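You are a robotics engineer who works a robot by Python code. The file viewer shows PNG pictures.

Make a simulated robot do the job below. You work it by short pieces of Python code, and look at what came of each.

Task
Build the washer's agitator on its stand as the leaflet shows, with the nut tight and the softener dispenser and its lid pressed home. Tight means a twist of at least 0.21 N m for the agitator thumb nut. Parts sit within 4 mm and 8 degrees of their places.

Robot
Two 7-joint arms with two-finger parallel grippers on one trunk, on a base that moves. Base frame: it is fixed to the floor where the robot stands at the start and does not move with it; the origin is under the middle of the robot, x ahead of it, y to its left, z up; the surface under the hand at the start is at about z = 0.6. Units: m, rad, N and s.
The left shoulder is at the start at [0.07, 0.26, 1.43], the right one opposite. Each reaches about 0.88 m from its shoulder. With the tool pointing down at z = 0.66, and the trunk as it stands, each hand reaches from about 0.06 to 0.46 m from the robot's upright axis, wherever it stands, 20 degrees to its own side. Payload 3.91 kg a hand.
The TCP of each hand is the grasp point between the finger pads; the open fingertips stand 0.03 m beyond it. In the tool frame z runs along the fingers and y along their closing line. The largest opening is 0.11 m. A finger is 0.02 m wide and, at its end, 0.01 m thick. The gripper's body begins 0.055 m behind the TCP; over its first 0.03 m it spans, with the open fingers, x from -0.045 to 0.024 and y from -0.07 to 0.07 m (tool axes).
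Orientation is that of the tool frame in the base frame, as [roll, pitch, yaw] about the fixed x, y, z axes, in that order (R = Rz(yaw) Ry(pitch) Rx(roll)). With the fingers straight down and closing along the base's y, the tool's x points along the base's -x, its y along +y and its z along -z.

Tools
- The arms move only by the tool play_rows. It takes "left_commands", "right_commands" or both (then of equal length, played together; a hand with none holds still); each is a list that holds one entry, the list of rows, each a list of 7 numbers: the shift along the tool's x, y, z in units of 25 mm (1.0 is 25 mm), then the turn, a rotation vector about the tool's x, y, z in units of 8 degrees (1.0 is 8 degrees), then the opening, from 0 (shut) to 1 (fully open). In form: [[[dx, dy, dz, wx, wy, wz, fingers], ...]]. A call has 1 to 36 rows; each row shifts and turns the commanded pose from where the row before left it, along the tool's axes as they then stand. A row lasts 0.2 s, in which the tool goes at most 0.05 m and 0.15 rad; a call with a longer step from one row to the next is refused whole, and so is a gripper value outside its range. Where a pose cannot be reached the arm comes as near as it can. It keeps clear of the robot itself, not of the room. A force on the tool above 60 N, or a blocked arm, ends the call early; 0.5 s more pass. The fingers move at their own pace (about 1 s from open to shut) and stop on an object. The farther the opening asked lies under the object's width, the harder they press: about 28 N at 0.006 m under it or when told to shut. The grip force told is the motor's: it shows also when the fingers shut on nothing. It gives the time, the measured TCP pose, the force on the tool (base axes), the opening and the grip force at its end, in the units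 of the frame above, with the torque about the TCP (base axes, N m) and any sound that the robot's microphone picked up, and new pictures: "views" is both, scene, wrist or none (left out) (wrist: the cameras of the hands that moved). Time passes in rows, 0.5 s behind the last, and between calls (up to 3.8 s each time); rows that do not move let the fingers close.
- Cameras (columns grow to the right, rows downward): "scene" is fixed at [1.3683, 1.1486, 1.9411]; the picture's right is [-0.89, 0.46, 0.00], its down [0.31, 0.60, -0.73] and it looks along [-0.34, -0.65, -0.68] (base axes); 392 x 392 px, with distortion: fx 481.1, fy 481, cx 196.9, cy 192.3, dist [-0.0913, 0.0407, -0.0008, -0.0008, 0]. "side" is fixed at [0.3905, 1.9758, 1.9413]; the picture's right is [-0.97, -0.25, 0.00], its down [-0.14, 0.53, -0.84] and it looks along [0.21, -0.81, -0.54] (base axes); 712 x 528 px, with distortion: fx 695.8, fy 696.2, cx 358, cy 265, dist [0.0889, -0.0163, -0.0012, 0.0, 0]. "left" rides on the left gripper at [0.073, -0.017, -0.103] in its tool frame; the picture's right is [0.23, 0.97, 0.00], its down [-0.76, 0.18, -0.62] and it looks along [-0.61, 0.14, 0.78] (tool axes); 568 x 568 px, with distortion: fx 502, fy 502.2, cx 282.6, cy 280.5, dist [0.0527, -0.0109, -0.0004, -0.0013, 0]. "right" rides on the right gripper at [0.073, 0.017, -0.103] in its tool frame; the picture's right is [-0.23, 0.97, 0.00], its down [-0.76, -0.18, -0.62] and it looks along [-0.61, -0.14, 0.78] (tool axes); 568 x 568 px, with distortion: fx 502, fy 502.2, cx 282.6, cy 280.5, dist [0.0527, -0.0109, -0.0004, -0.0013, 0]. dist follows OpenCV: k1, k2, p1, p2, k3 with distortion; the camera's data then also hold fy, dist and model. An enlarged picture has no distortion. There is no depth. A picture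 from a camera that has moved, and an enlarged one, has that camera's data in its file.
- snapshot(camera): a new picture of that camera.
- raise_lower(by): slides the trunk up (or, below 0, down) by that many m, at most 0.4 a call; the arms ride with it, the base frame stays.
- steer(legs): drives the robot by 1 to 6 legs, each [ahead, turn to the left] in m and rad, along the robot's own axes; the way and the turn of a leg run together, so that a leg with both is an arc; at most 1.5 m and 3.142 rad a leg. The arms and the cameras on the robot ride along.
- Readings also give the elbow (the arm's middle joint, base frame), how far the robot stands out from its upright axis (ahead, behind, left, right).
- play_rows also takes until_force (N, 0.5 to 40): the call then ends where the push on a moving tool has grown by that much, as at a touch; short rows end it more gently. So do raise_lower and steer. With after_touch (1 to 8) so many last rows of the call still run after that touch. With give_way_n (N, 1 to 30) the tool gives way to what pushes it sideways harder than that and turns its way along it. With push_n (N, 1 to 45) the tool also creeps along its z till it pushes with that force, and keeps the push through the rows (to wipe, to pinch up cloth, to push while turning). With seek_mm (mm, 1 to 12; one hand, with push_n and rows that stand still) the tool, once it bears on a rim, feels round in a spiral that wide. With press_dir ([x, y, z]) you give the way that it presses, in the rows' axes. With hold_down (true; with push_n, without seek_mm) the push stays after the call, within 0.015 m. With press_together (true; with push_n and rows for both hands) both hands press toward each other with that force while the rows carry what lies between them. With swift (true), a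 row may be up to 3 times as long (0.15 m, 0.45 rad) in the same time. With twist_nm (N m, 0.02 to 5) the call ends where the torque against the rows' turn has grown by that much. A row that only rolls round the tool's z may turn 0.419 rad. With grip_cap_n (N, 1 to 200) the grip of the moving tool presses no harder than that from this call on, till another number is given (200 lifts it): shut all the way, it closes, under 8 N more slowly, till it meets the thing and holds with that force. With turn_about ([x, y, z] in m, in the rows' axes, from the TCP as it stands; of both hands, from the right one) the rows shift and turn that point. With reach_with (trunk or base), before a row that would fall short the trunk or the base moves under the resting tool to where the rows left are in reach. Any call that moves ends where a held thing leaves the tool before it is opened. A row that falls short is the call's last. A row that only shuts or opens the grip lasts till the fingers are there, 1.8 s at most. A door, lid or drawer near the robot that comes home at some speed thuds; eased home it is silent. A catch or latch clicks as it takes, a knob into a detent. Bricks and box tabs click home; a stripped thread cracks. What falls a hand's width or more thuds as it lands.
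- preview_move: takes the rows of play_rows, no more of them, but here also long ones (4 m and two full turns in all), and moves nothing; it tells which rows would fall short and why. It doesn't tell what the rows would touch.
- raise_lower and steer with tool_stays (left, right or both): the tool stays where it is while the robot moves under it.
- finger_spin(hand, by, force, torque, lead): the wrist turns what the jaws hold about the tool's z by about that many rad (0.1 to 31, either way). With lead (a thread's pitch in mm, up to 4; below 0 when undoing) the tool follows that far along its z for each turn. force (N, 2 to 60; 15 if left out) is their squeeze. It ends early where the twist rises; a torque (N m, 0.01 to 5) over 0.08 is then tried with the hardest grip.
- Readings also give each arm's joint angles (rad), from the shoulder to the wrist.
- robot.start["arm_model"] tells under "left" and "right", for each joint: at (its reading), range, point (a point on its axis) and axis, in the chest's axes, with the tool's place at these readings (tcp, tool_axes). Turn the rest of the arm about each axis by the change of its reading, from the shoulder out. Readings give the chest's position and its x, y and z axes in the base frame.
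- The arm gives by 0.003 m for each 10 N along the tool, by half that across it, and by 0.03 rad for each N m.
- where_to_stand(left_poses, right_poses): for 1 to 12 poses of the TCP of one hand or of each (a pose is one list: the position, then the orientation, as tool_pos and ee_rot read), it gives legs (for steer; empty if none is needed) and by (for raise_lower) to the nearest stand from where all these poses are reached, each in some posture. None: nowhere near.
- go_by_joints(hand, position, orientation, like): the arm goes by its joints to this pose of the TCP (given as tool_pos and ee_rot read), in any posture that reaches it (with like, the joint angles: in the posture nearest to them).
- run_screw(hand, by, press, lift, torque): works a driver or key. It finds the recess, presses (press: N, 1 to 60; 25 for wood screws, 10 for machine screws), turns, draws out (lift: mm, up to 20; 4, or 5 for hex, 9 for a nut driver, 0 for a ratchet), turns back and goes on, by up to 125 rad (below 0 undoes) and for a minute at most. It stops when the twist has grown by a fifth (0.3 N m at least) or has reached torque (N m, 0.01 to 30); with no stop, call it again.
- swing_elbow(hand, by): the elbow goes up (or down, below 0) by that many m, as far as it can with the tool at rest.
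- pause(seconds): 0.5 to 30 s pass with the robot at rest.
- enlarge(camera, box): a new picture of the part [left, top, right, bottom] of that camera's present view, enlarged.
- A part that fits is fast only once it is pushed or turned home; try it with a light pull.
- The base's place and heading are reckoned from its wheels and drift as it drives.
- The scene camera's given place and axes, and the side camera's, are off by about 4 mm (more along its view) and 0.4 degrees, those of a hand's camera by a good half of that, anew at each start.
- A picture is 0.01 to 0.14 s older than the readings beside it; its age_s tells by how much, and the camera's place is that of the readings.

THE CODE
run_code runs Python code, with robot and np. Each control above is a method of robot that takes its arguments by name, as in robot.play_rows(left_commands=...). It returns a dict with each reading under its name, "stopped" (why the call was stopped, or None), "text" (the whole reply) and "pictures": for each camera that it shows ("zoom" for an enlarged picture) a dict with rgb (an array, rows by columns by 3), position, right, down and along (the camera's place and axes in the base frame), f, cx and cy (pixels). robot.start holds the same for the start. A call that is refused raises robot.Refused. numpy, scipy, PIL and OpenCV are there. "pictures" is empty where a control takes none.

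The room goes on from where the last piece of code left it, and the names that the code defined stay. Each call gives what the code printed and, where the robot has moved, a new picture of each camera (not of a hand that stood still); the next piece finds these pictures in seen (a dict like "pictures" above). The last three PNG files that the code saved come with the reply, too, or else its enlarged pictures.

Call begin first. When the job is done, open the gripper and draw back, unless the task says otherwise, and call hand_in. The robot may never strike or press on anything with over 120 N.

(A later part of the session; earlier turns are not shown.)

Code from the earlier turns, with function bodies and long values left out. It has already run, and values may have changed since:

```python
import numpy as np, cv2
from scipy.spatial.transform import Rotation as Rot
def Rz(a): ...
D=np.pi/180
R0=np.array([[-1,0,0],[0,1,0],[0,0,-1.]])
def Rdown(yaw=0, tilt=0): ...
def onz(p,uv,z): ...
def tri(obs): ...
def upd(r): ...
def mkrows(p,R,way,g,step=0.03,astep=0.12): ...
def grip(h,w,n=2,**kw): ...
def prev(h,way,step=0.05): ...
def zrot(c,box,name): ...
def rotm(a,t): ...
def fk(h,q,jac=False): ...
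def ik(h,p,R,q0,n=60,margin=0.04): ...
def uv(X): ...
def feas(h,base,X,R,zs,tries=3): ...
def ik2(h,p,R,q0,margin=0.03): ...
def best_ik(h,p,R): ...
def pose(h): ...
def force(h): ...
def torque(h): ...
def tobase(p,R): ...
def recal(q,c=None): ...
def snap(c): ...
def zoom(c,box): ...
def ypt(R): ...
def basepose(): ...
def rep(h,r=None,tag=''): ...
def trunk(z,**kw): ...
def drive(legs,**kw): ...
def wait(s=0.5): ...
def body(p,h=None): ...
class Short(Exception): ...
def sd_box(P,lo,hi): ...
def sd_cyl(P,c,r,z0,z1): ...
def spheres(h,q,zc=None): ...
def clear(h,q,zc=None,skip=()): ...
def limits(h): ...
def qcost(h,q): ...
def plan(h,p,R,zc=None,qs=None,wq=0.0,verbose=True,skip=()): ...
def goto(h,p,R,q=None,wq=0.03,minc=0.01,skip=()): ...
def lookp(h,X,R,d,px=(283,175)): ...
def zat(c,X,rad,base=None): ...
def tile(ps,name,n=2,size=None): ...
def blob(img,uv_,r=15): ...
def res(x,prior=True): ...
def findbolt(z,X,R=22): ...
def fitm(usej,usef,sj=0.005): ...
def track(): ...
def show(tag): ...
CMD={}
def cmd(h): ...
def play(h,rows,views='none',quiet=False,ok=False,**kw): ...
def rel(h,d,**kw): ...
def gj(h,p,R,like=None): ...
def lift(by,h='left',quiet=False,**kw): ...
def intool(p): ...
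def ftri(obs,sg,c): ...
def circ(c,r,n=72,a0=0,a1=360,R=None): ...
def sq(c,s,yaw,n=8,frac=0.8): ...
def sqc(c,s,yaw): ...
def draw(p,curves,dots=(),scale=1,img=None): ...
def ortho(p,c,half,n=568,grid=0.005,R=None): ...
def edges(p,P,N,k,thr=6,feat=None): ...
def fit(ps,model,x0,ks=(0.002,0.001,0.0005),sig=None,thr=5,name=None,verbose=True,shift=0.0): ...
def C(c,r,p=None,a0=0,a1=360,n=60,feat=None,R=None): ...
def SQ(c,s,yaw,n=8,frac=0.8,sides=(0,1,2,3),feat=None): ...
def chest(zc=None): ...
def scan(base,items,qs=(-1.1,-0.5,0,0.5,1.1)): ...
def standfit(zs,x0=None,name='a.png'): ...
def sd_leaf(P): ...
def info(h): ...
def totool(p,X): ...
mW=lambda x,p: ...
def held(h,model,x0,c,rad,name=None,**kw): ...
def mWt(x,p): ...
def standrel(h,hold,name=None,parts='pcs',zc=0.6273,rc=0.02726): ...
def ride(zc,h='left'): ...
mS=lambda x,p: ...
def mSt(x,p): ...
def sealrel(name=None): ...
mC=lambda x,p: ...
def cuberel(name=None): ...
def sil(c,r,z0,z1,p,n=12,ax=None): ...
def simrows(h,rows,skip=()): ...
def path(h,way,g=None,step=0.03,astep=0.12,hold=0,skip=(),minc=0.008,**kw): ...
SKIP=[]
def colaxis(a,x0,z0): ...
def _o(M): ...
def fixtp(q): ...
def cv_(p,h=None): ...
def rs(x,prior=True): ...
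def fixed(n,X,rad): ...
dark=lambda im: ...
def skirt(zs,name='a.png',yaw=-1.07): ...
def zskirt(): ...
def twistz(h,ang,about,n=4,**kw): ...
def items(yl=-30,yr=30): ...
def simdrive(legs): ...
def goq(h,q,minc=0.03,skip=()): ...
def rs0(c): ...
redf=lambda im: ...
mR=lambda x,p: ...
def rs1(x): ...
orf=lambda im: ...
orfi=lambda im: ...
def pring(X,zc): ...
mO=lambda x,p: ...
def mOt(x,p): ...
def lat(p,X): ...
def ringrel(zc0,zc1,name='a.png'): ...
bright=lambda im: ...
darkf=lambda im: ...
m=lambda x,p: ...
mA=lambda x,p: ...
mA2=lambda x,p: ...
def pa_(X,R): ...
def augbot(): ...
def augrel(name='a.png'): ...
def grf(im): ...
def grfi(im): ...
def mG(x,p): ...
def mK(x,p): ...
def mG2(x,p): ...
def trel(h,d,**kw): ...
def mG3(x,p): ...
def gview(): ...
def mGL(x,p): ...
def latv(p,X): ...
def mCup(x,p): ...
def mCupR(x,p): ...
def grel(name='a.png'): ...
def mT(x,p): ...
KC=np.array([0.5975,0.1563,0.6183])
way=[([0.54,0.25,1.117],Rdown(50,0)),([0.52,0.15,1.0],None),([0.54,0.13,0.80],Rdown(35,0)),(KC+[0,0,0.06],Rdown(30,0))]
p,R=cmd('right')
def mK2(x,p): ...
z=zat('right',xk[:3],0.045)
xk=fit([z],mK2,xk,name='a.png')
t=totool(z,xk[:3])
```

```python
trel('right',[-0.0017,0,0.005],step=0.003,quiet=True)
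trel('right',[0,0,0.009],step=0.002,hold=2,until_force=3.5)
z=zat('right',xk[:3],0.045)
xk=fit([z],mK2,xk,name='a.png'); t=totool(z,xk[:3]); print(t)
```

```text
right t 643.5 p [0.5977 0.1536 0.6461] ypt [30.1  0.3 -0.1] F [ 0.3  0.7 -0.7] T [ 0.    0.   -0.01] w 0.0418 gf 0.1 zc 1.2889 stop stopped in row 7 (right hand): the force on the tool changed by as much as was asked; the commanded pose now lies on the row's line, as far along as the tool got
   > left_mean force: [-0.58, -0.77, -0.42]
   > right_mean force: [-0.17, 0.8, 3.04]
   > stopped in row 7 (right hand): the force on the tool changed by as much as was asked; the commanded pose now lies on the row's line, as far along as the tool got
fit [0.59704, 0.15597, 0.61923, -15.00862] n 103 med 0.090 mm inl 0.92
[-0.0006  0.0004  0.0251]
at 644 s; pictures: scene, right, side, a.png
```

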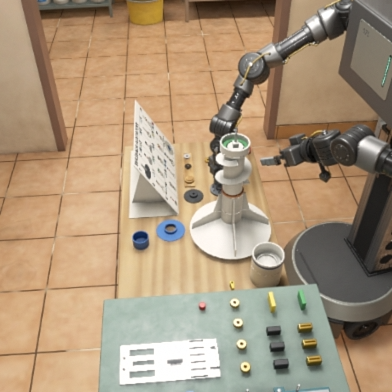

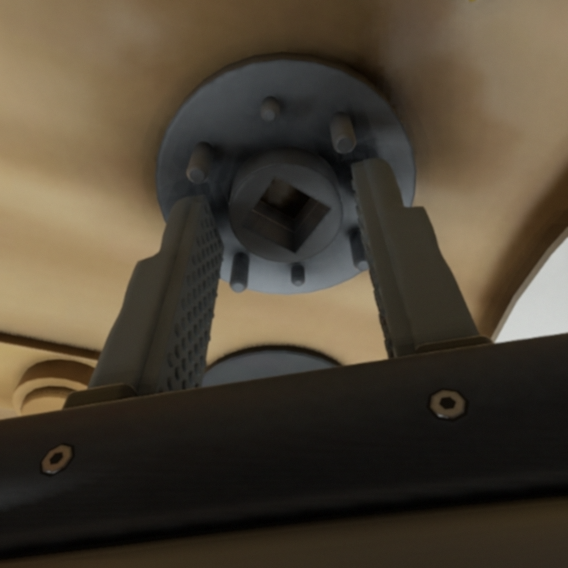

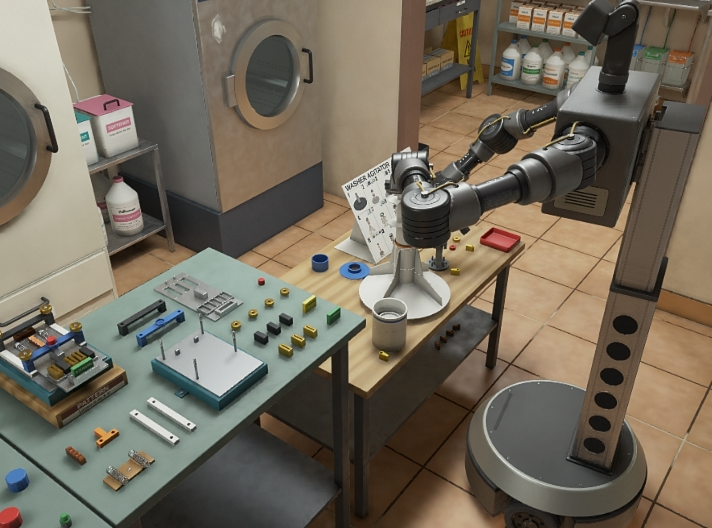

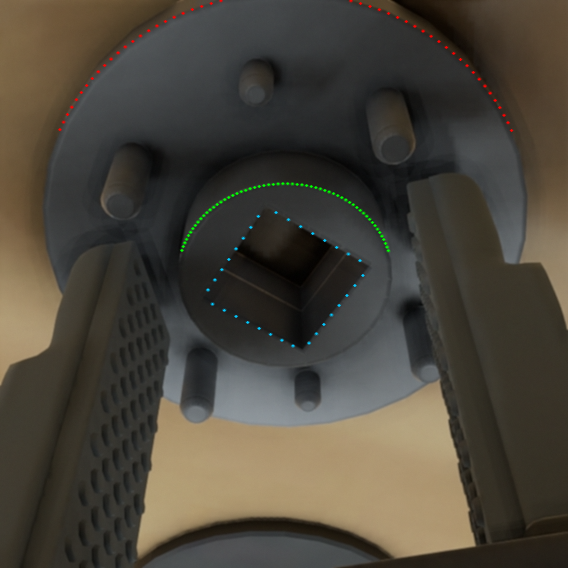

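```python
grip('right',0.036,2,quiet=True); grip('right',0.027,4)
rel('right',[0,0,0.03],step=0.008,hold=2)
def mKh(x,p):
    Rr=p['tR']@R0@Rot.from_rotvec([x[4],x[5],0]).as_matrix()@Rz(x[3]*D)
    ch=p['tp']+p['tR']@np.array(x[:3]); c=ch-0.0119*Rr[:,2]
    P,N=SQ([0,0,0],0.0192,0); P=P@Rr.T+ch; N=N@Rr.T
    return [C(c,0.0402,p,-60,60,R=Rr),C(c,0.0402,p,165,195,R=Rr),C(ch,0.0169,p,-70,70,R=Rr),(P,(N,np.cross(Rr[:,2],N)))]
p,R=pose('right')
z=zat('right',p+R@[0,0,0.033],0.05)
xkh=fit([z],mKh,[-0.0006,0,0.025,-45,0,0],name='a.png')
```

```text
right t 645.5 p [0.5978 0.1538 0.6462] ypt [30.1  0.3 -0. ] F [ 1.  -0.6  0.7] T [ 0.01 -0.03  0.01] w 0.0328 gf 27.8 zc 1.2889 stop None
   > left_mean force: [-0.12, -0.01, 0.05]
   > right_mean force: [-0.08, -0.18, 0.8]
 right t 646.9 p [0.5957 0.1535 0.6755] ypt [30.1  0.3 -0.1] F [-0.1 -0.2  0. ] T [0.   0.   0.04] w 0.0328 gf 27.5 zc 1.2889 stop None
   > left_mean force: [-0.28, -0.18, 0.27]
   > right_mean force: [0.21, -0.02, -0.29]
fit [-0.00025, 0.00027, 0.02445, -45.16998, -0.01326, -0.01707] n 177 med 0.106 mm inl 0.84
at 647 s; pictures: scene, right, side, a.png
```

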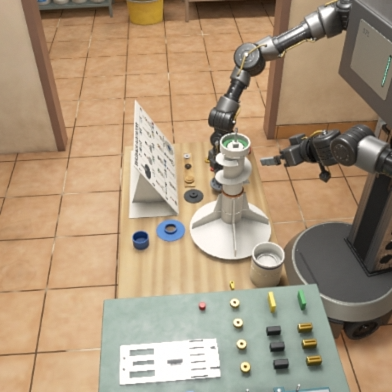

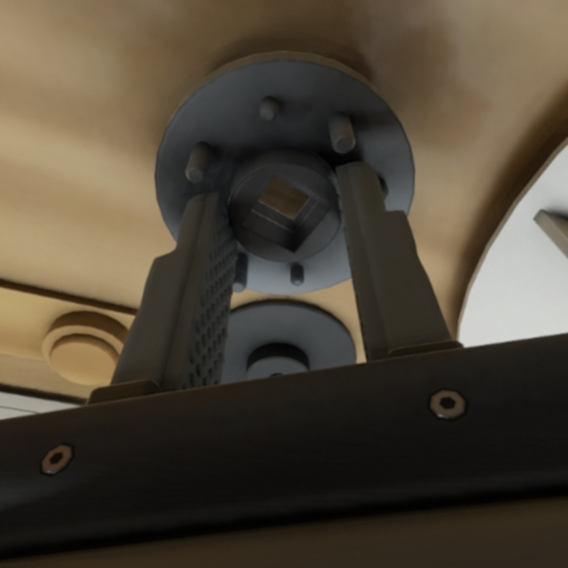

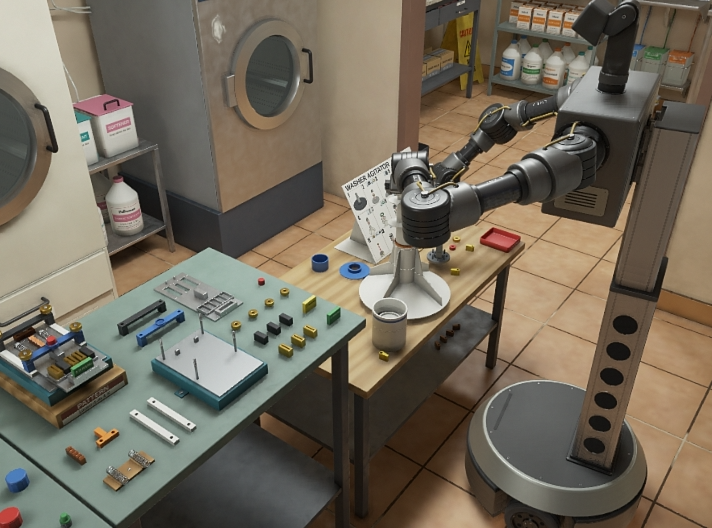

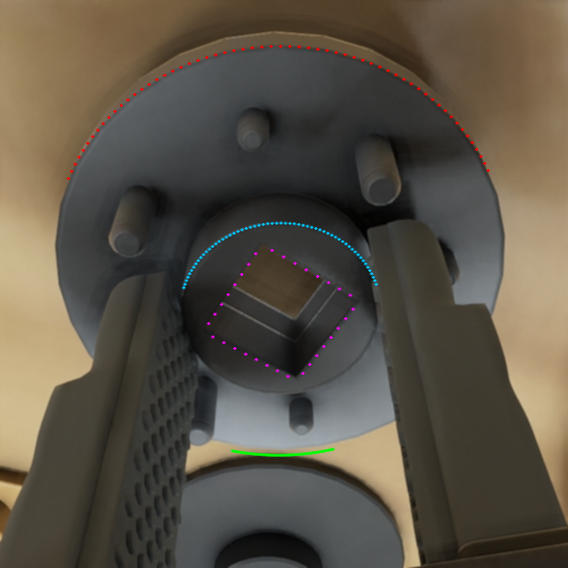

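```python
SH2=np.array([0.5870,0.3858])
way=[([0.56,0.14,0.78],Rdown(35,0)),([0.52,0.15,1.0],Rdown(44.2,0)),([0.54,0.25,1.132],None)]
path('right',way,step=0.025,hold=1); info('right')
CMD.pop('right',None)
path('right',[([*SH2,1.130],Rdown(44.2,0))],step=0.02,hold=2,skip=('agi','agis','agi3')); info('right')
z=zat('right',[*SH2,1.085],0.05); zl=zat('left',[*SH2,1.06],0.06); tile([z,zl],'a.png')
```

```text
right t 651.8 p [0.5394 0.2496 1.1325] ypt [44.5 -0.1 -0.1] F [-0.3 -1.  -0.1] T [-0.01 -0.01 -0.01] w 0.0328 gf 27.8 zc 1.2876 stop None
   q [2.072, 0.316, -1.934, 1.904, -1.23, 0.384, 2.538] (0.145, 'agis', 14)
 right t 654.1 p [0.5881 0.3855 1.1301] ypt [43.9  0.2  0.3] F [ 0.1 -0.2 -0.9] T [ 0.01 -0.02  0.  ] w 0.0328 gf 27.2 zc 1.2873 stop None
   > left_mean force: [0.29, 0.09, -0.21]
   > right_mean force: [0.15, 0.34, 0.04]
   q [2.021, -0.073, -2.009, 1.325, -1.213, 0.55, 2.379] (0.112, 'agis', 13)
at 654 s; pictures: scene, right, side, a.png
```

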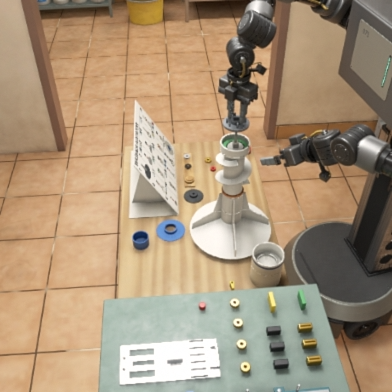

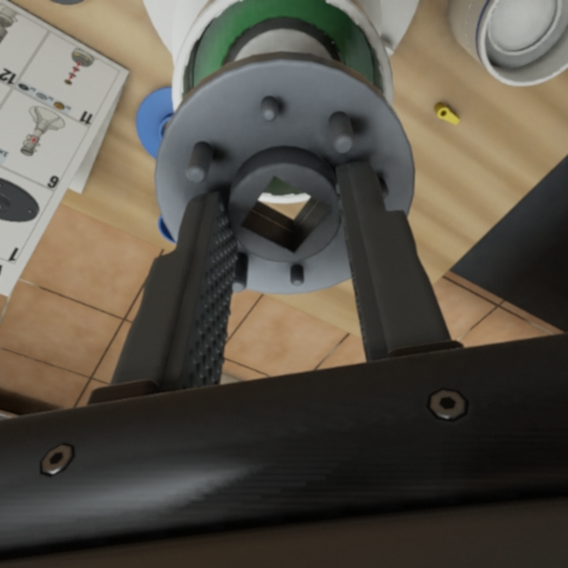

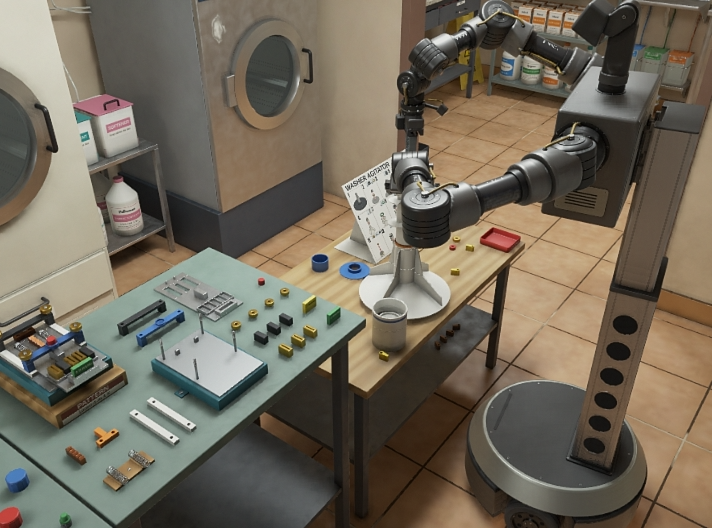

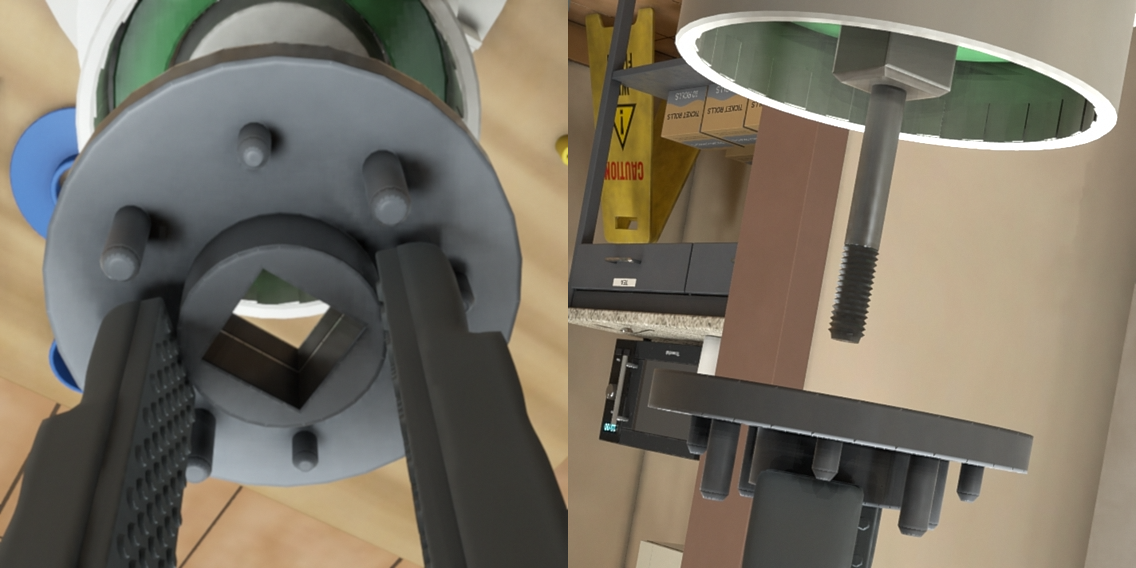

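```python
SKIP[:]=['agi','agis','agi3']
r=path('right',[([*SH2,1.0655],Rdown(44.2,0))],step=0.005,hold=2,until_force=4)
z=zat('right',[*SH2,1.04],0.045); zl=zat('left',[*SH2,1.035],0.052); tile([z,zl],'a.png')
```

```text
right t 657.3 p [0.5887 0.3859 1.0635] ypt [43.9  0.1  0.3] F [ 0.2 -0.6 -1. ] T [ 0.02 -0.01 -0.02] w 0.0328 gf 27.7 zc 1.2861 stop None
   > left_mean force: [0.27, -0.26, 0.22]
   > right_mean force: [0.51, 0.0, -0.38]
at 657 s; pictures: scene, right, side, a.png
```

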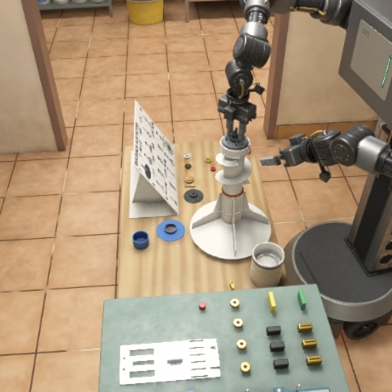

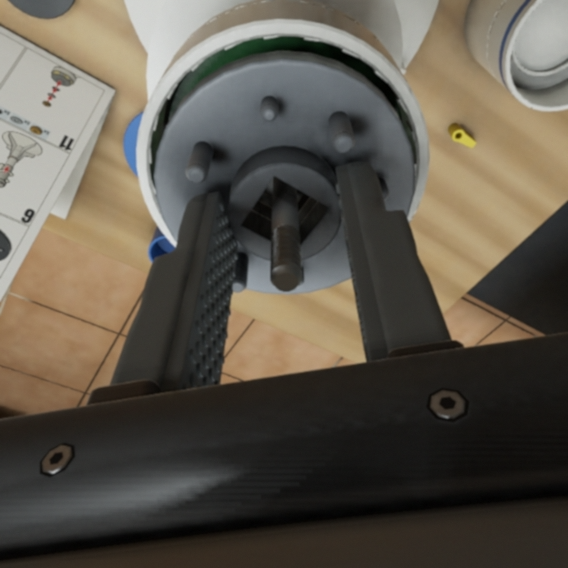

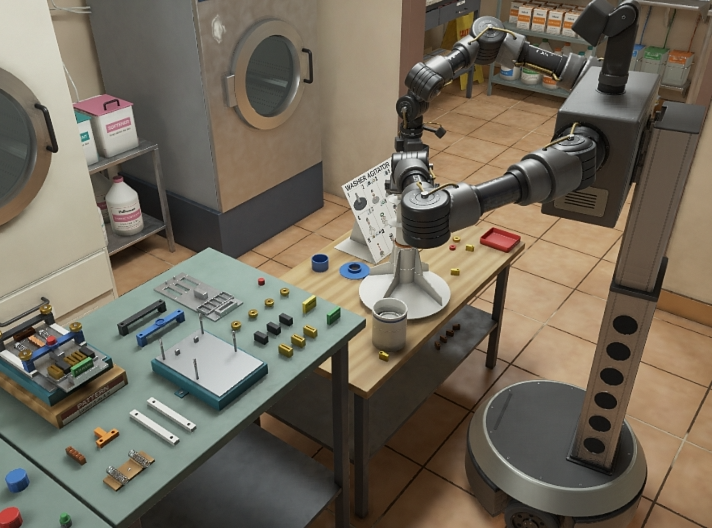

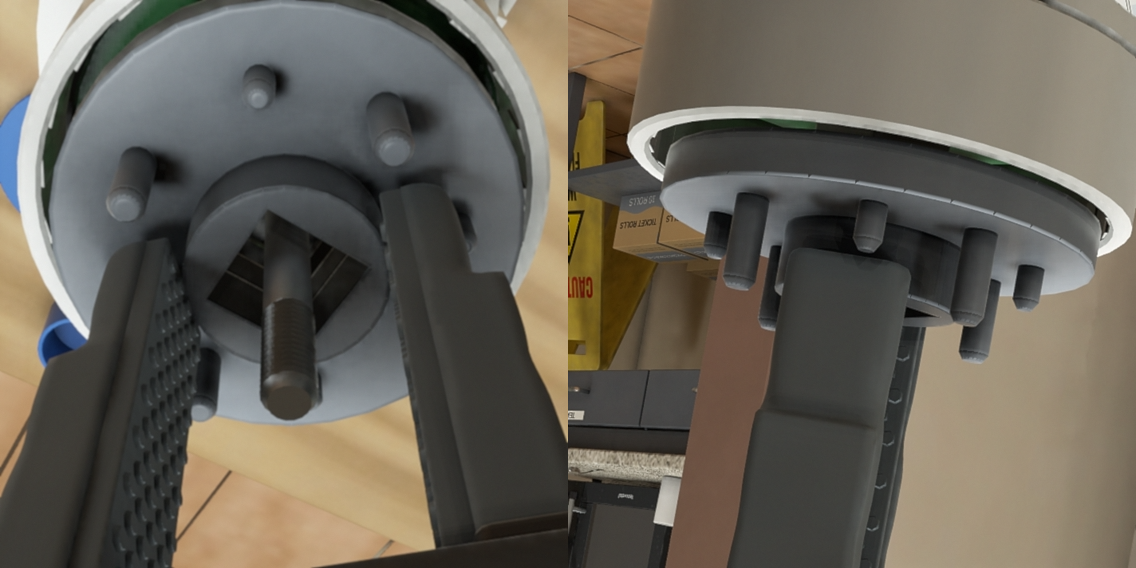

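```python
tip=onz(z,(288.5,400),1.0705); ch=z['tp']+z['tR']@[-0.0005,0.0003,0.043]
print(tip,ch,tip-ch)
r=rel('right',[-0.0005,0,-0.024],step=0.003,hold=2,until_force=5)
z=zat('right',[*SH2,1.025],0.05); zl=zat('left',[*SH2,1.025],0.052); tile([z,zl],'a.png')
```

```text
[0.586  0.3859 1.0705] [0.588  0.3874 1.0197] [-0.002  -0.0015  0.0508]
 right t 659.7 p [0.5893 0.3852 1.0452] ypt [43.9  0.2  0.3] F [ 0.2 -0.7  1. ] T [-0.06  0.04  0.01] w 0.0328 gf 27.4 zc 1.286 stop stopped in row 9 (right hand): the force on the tool changed by as much as was asked; the commanded pose now lies on the row's line, as far along as the tool got
   > stopped in row 9 (right hand): the force on the tool changed by as much as was asked; the commanded pose now lies on the row's line, as far along as the tool got
at 660 s; pictures: scene, right, side, a.png
```

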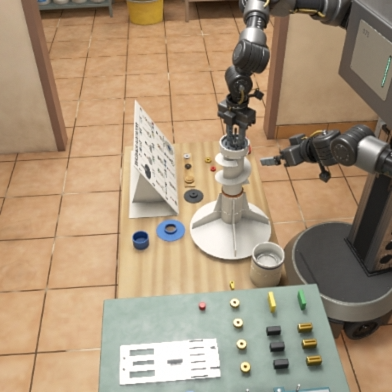

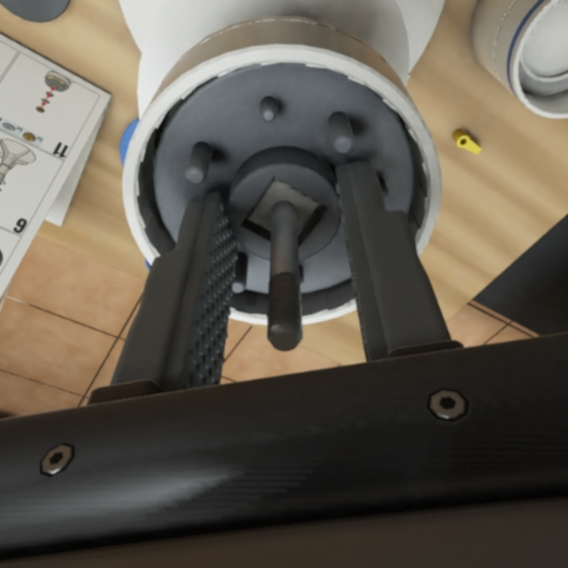

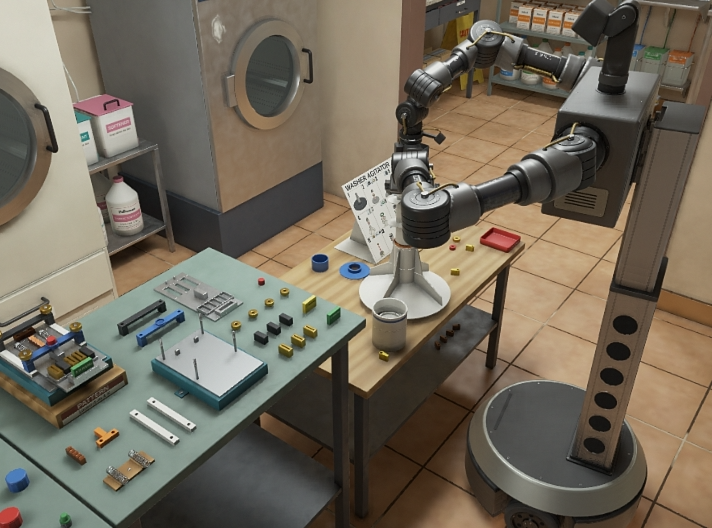

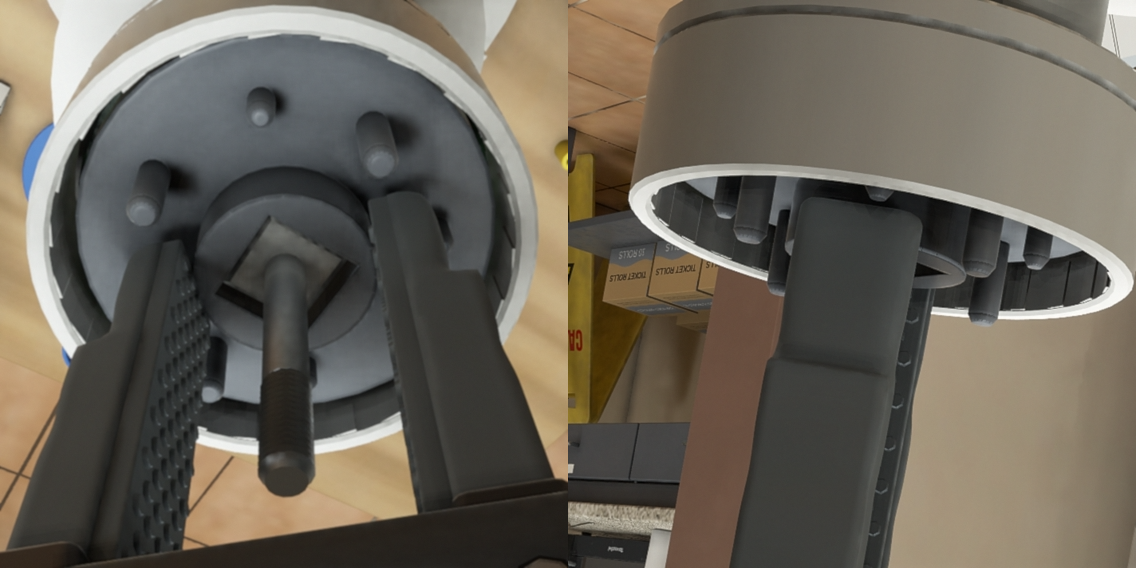

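```python
r=rel('right',[0,0,-0.005],step=0.0015,hold=2,until_force=9)
grip('right',0.040,3)
rel('right',[0,0,0.03],step=0.01,hold=2)
z=zat('right',[*SH2,1.015],0.052); zl=zat('left',[*SH2,1.025],0.052); tile([z,zl],'a.png')
xk=fit([z],mK2,[0.5875,0.3858,1.019,-1],name='b.png')
```

```text
right t 661.3 p [0.5898 0.386  1.0456] ypt [43.8  0.1  0.2] F [-0.3 -1.1 -0.4] T [-0.04  0.    0.  ] w 0.0328 gf 27.8 zc 1.2859 stop stopped in row 5 (right hand): the force on the tool changed by as much as was asked; the commanded pose now lies on the row's line, as far along as the tool got
   > stopped in row 5 (right hand): the force on the tool changed by as much as was asked; the commanded pose now lies on the row's line, as far along as the tool got
 right t 662.5 p [0.5893 0.3863 1.0455] ypt [44.1  0.2  0.2] F [-0.8 -0.8  0.3] T [-0.   -0.04  0.01] w 0.0401 gf 0.1 zc 1.2861 stop None
   > left_mean force: [0.18, -0.13, 0.12]
   > right_mean force: [-0.05, 0.16, 0.29]
 right t 663.6 p [0.5879 0.3868 1.0752] ypt [44.1  0.2  0.2] F [-0.   0.3  0.4] T [-0.02  0.02  0.03] w 0.04 gf 0.0 zc 1.2861 stop None
   > left_mean force: [0.07, -0.14, 0.25]
   > right_mean force: [-0.09, -0.05, -0.02]
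fit [0.58691, 0.38659, 1.01912, -0.66456] n 148 med 0.063 mm inl 0.84
at 664 s; pictures: scene, right, side, a.png, b.png
```

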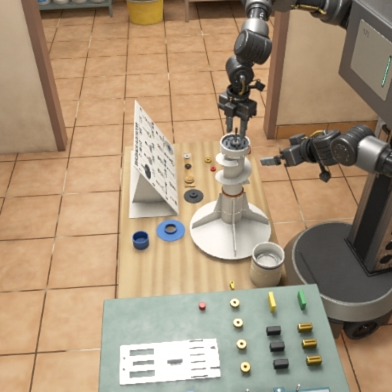

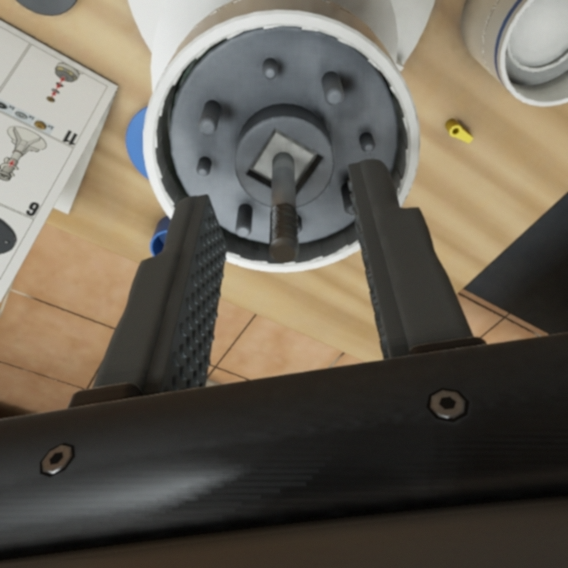

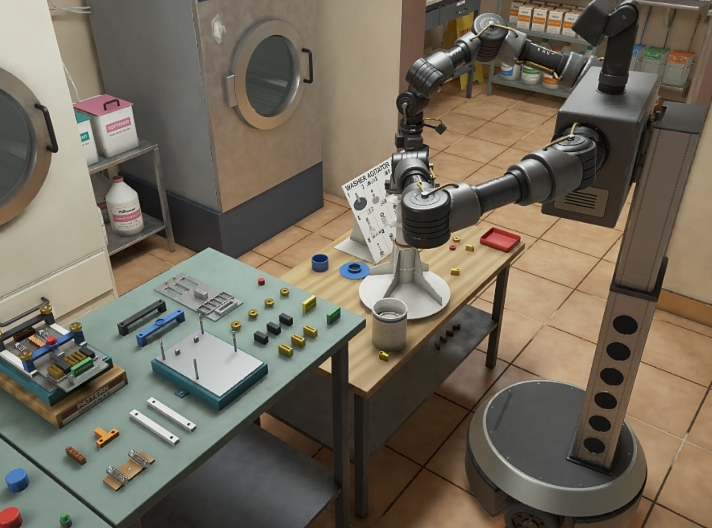

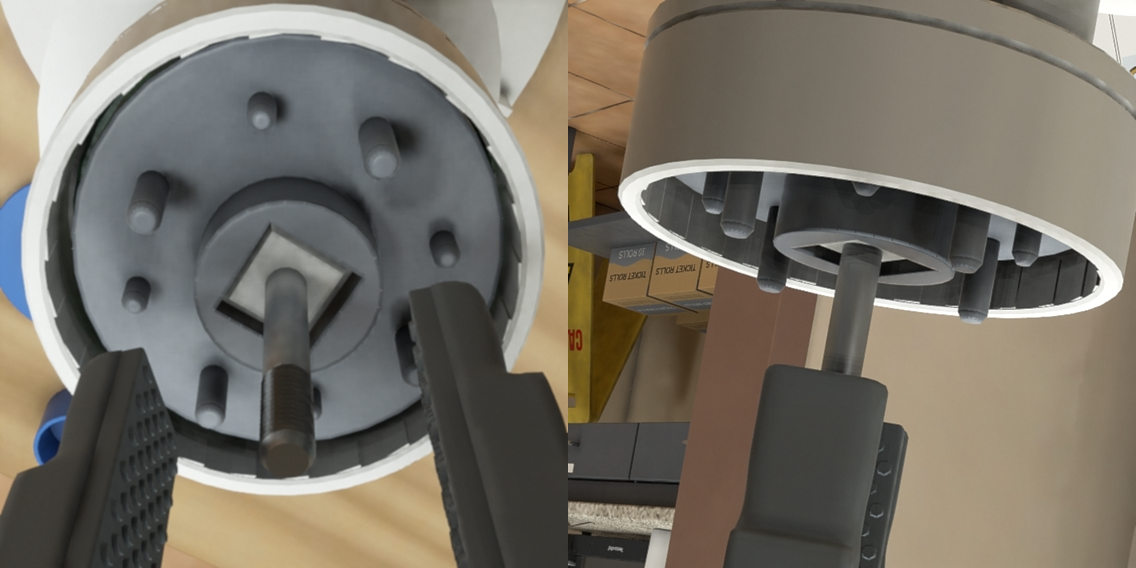

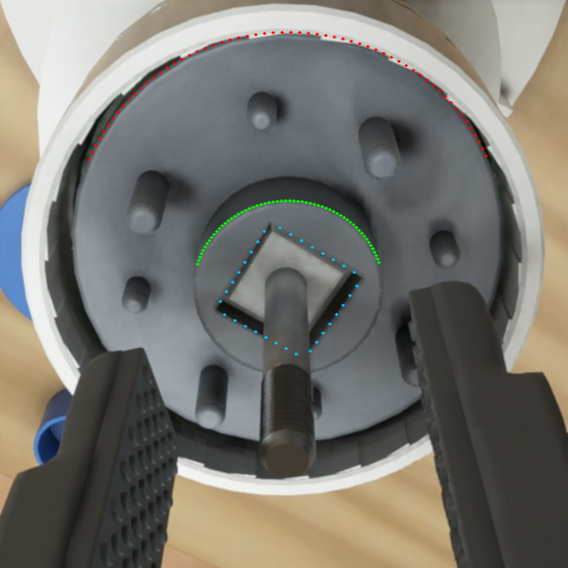

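```python
CK=xk.copy()
rel('right',[0,0,0.045],step=0.02,quiet=True)
path('right',[([0.54,0.25,1.12],Rdown(50,0))],step=0.025,quiet=True)
SKIP[:]=[]
D1=np.array([0.555,0.001,0.615])
R1=Rdown(90,0); P1=lookp('right',D1,R1,0.17,px=(283,170)); print(P1)
way=[([0.52,0.12,1.0],Rdown(60,0)),([0.53,0.03,0.80],Rdown(90,0)),(P1+[0,0,0.01],R1)]
prev('right',way)
p,R=cmd('right'); print(simrows('right',mkrows(p,R,way,0.7)))
```

```text
[0.5552 0.001  0.6641]
every row is in reach
((0.112, 'tray', 15), array([ 1.1805,  0.5872, -2.3561,  1.2572, -0.5297, -0.0532,  0.957 ]))
at 666 s; pictures: scene, right, side
```

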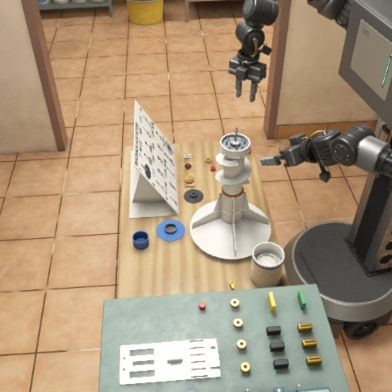

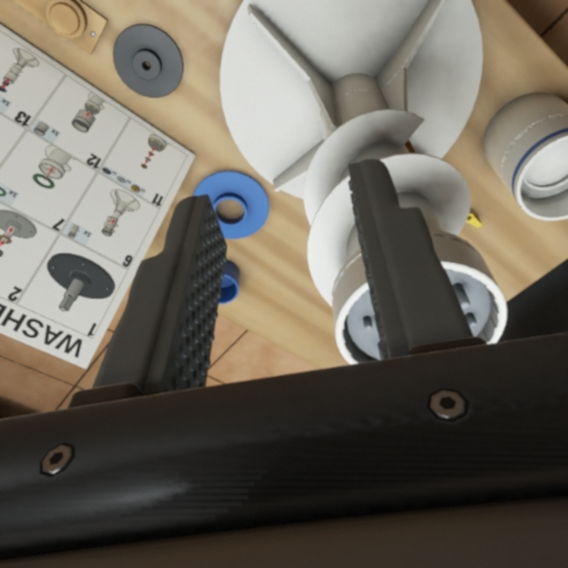

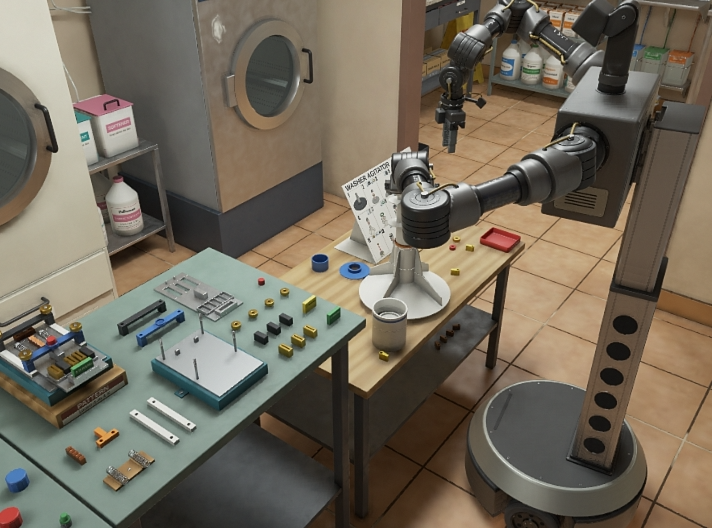

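```python
path('right',way,step=0.03,g=0.06/0.11,hold=2); info('right')
DV=[zat('right',D1,0.026)]
# a view from straight above
R2=Rdown(90,-28); P2=lookp('right',D1,R2,0.185,px=(283,170)); print(P2)
path('right',[(P2,R2)],hold=2); DV.append(zat('right',D1,0.026))
R3=Rdown(90,25); P3=lookp('right',D1,R3,0.20,px=(283,170)); print(P3)
path('right',[(P3+[0,0,0.005],R3)],hold=2); DV.append(zat('right',D1,0.026))
tile(DV,'a.png')
```

```text
right t 671.0 p [0.5567 0.0022 0.6706] ypt [90.  -0.2 -0.3] F [0.4 0.7 0. ] T [ 0.    0.   -0.02] w 0.0599 gf 0.1 zc 1.2867 stop None
   > left_mean force: [0.19, -0.12, 0.01]
   > right_mean force: [0.16, -0.25, -0.67]
   q [1.082, 0.639, -2.108, 1.222, -0.667, -0.12, 0.817] (0.11, 'tray', 15)
[0.5537 0.0247 0.6733]
 right t 672.6 p [0.5531 0.0247 0.676 ] ypt [ 90.4 -27.8   0.1] F [-0.1 -0.4 -0.1] T [-0.03  0.01  0.01] w 0.0599 gf 0.1 zc 1.2866 stop None
   > left_mean force: [0.08, 0.08, -0.08]
   > right_mean force: [-0.07, 0.11, 0.03]
[ 0.5522 -0.0428  0.6785]
 right t 674.7 p [ 0.5524 -0.0423  0.6868] ypt [90.2 25.4  0.1] F [-0.3 -0.3  0.8] T [ 0.    0.   -0.01] w 0.0599 gf 0.0 zc 1.288 stop None
   > left_mean force: [0.27, -0.45, 0.06]
   > right_mean force: [0.19, -0.21, 0.73]
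at 675 s; pictures: scene, right, side, a.png
```

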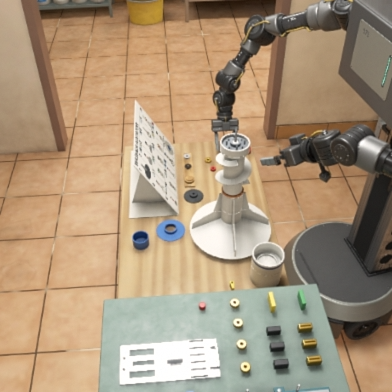

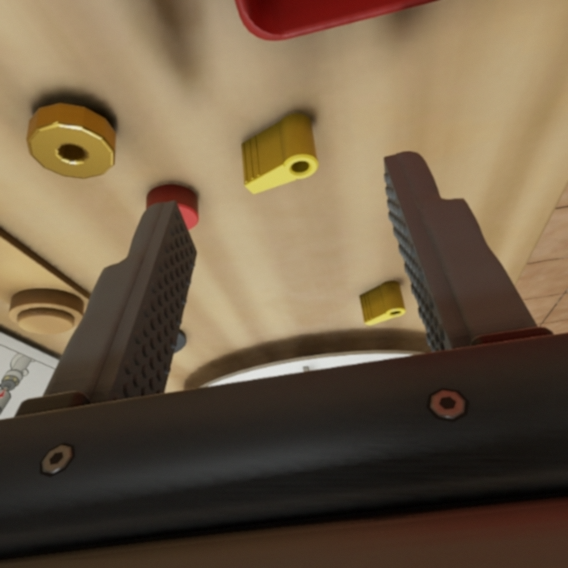

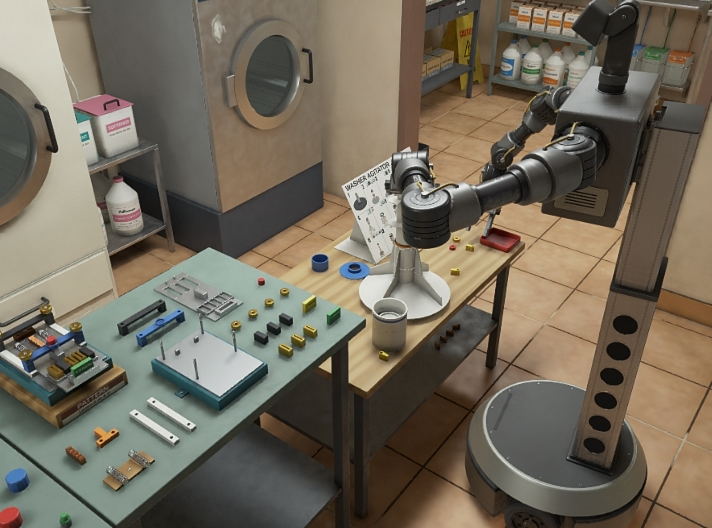

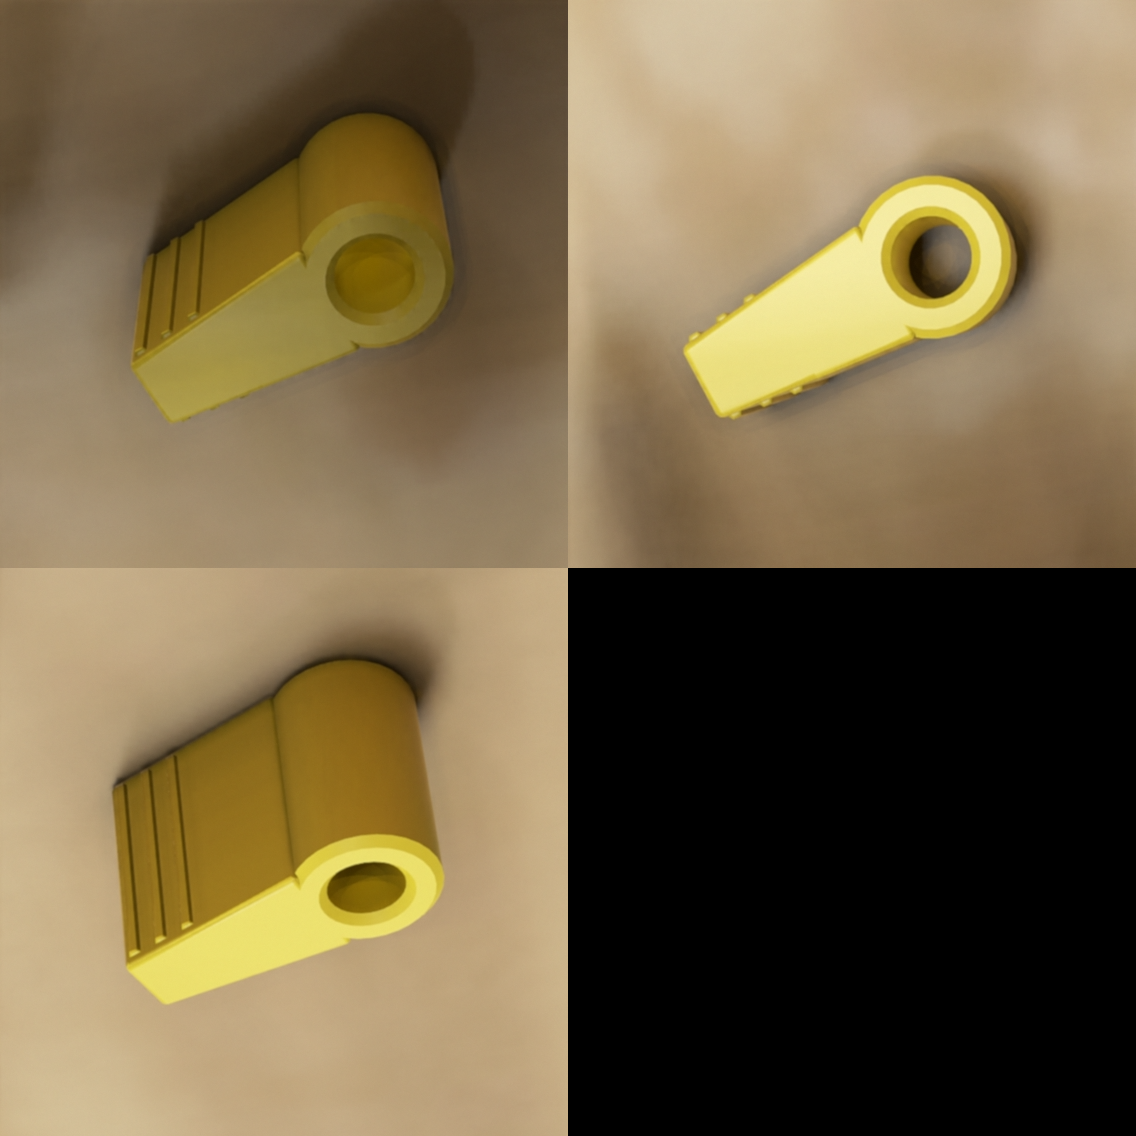

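```python
print(tri([(DV[0],(376,280)),(DV[1],(932-568,257)),(DV[2],(368,893-568))]))
print(tri([(DV[0],(133,364)),(DV[1],(685-568,351)),(DV[2],(127,966-568))]))
print(tri([(DV[0],(172,423)),(DV[1],(722-568,417)),(DV[2],(166,1004-568))]))
def yel(im): return -((im[...,0]+im[...,1])/2-im[...,2])/((im[...,0]+im[...,1])/2+10)*200
def seg(A,B,N,up,n=10,feat=None,f=(0.08,0.92)):
    t=np.linspace(f[0],f[1],n)[:,None]; P=np.array(A)*(1-t)+np.array(B)*t
    T=(np.array(B)-np.array(A)); T=T/np.linalg.norm(T)
    NN=(np.tile(N,(n,1)),np.tile(T,(n,1)))
    return (P,NN) if feat is None else (P,NN,feat)
def dogm(c,Rr,p,rb=0.007,L=0.0225,we=0.007,wr=0.011,H=0.024,rh=0.0035,bottom=True,ends=True):
    """c: top centre of the hole; Rr: x along the tail, z up"""
    c=np.array(c,float); W=lambda x,y,z:c+Rr@np.array([x,y,z]); d=Rr.T@(p['position']-c); s=np.sign(d[1]); out=[]
    az=np.arctan2(d[1],d[0])/D
    # far top edge of the tail and of the boss (silhouettes)
    out.append(seg(W(0.006,-s*wr/2,-0.0004),W(L,-s*we/2,-0.0004),Rr@[0,-s,0],None,feat=yel))
    a0,a1=(185,300) if s>0 else (60,175)
    out.append(C(W(0,0,-0.0007),rb,None,a0+(15 if s>0 else 0),a1-(0 if s>0 else 15),n=20,feat=yel,R=Rr))
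    if ends: out.append(seg(W(L,-we/2,-0.0004),W(L,we/2,-0.0004),Rr@[1,0,0],None,n=6,feat=yel,f=(0.15,0.85)))
    out.append(C(W(0,0,-0.001),rh,p,120,240,n=14,R=Rr))
    if bottom and np.hypot(d[0],d[1])/abs(d[2])>0.25:
        out.append(C(W(0,0,-H+0.0007),rb,p,-45,45,n=16,feat=yel,R=Rr))
        a=(az+90*s)*D; e=Rr@np.array([np.cos(a),np.sin(a),0])
        out.append(seg(c+e*rb-Rr[:,2]*0.002,c+e*rb-Rr[:,2]*(H-0.002),e,None,feat=yel))
        if ends: out.append(seg(W(L,s*we/2,-0.002),W(L,s*we/2,-H+0.002),Rr@[1,0,0],None,feat=yel))
    return out
def mD(x,p): return dogm(x[:3],Rz(x[3]*D),p,rb=x[4],L=x[5],we=x[6],wr=x[7],H=x[8],rh=x[9])
```

```text
(array([ 0.5471, -0.    ,  0.6221]), [0.0009, 0.0004, 0.0009])
(array([0.5704, 0.0037, 0.6215]), [0.0012, 0.0005, 0.001])
(array([0.5683, 0.0101, 0.6218]), [0.0011, 0.0005, 0.001])
at 675 s; pictures: none, as the robot has not moved
```

```python
xd=fit(DV,mD,[0.5471,0,0.622,17.3,0.007,0.0233,0.007,0.011,0.022,0.0035],ks=(0.0015,0.001,0.0005,0.0003),shift=0.002,name='a.png',thr=3)
```

```text
fit [0.54732, 0.00058, 0.62109, 17.46533, 0.0069, 0.02352, 0.00686, 0.01064, 0.02258, 0.00362] n 222 med 0.031 mm inl 0.96 shifts [[-0.6, 0.9], [0.1, 0.4], [0.5, -1.2]]
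at 675 s; pictures: a.png
```

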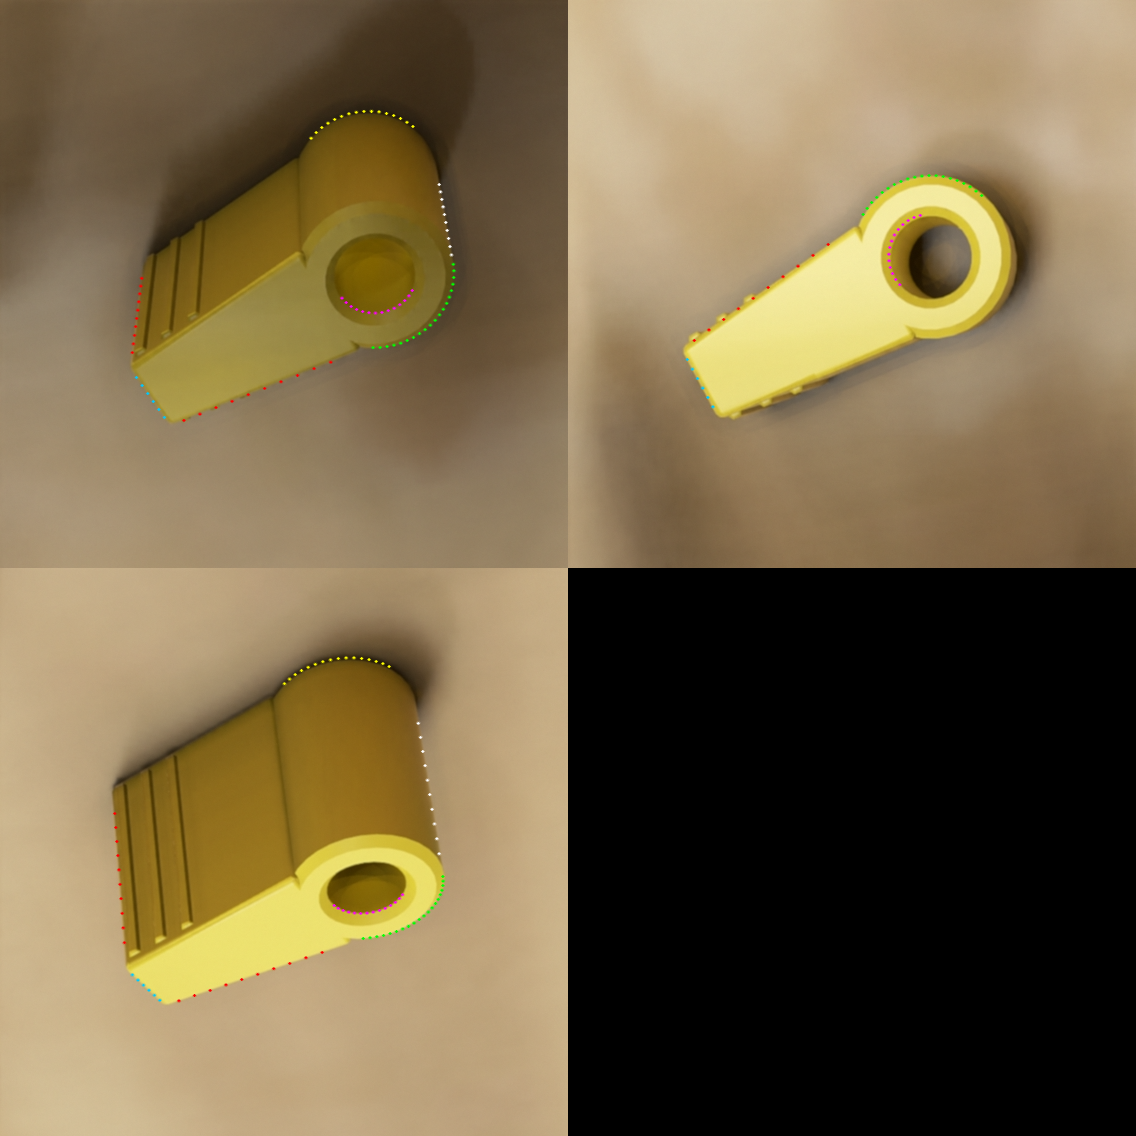

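```python
DP=dict(rb=0.0069,L=0.0235,we=0.0069,wr=0.0106,H=0.0224,rh=0.0036)
def mD4(x,p): return dogm(x[:3],Rz(x[3]*D),p,**DP)
def dogc(x): return np.array(x[:3])+0.0083*np.array([np.cos(x[3]*D),np.sin(x[3]*D),0])
def seedog(h,x,name='a.png',ks=(0.003,0.0015,0.0007,0.0003)):
    z=zat(h,dogc(x)-[0,0,0.008],0.027)
    x=fit([z],mD4,x[:4],ks=ks,thr=3,name=name,sig=[1,1,0.002,100])
    t=totool(z,dogc(x)); a=(x[3]-ypt(z['tR'])[0]+180)%360-180
    print('dog centre in tool',t,'rel yaw',round(a,1)); return x,t,a
x1=xd[:4].copy()
path('right',[(dogc(x1)+[0,0,0.06],Rdown(107.5,0)),(dogc(x1)+[0,0,0.037],None)],g=0.042/0.11,hold=2,step=0.015)
x1,t,a=seedog('right',x1)
```

```text
right t 676.6 p [0.5545 0.0048 0.6595] ypt [107.3   0.3  -0.1] F [-0.1 -0.2 -0.3] T [ 0.03 -0.02 -0.02] w 0.0418 gf 0.1 zc 1.2881 stop None
   > left_mean force: [0.47, 0.09, 0.32]
   > right_mean force: [-0.08, -0.51, -0.68]
fit [0.54629, -0.0019, 0.62062, 17.15641] n 86 med 0.031 mm inl 1.00
dog centre in tool [0.0026 0.0007 0.0385] rel yaw -90.2
at 677 s; pictures: scene, right, side, a.png
```

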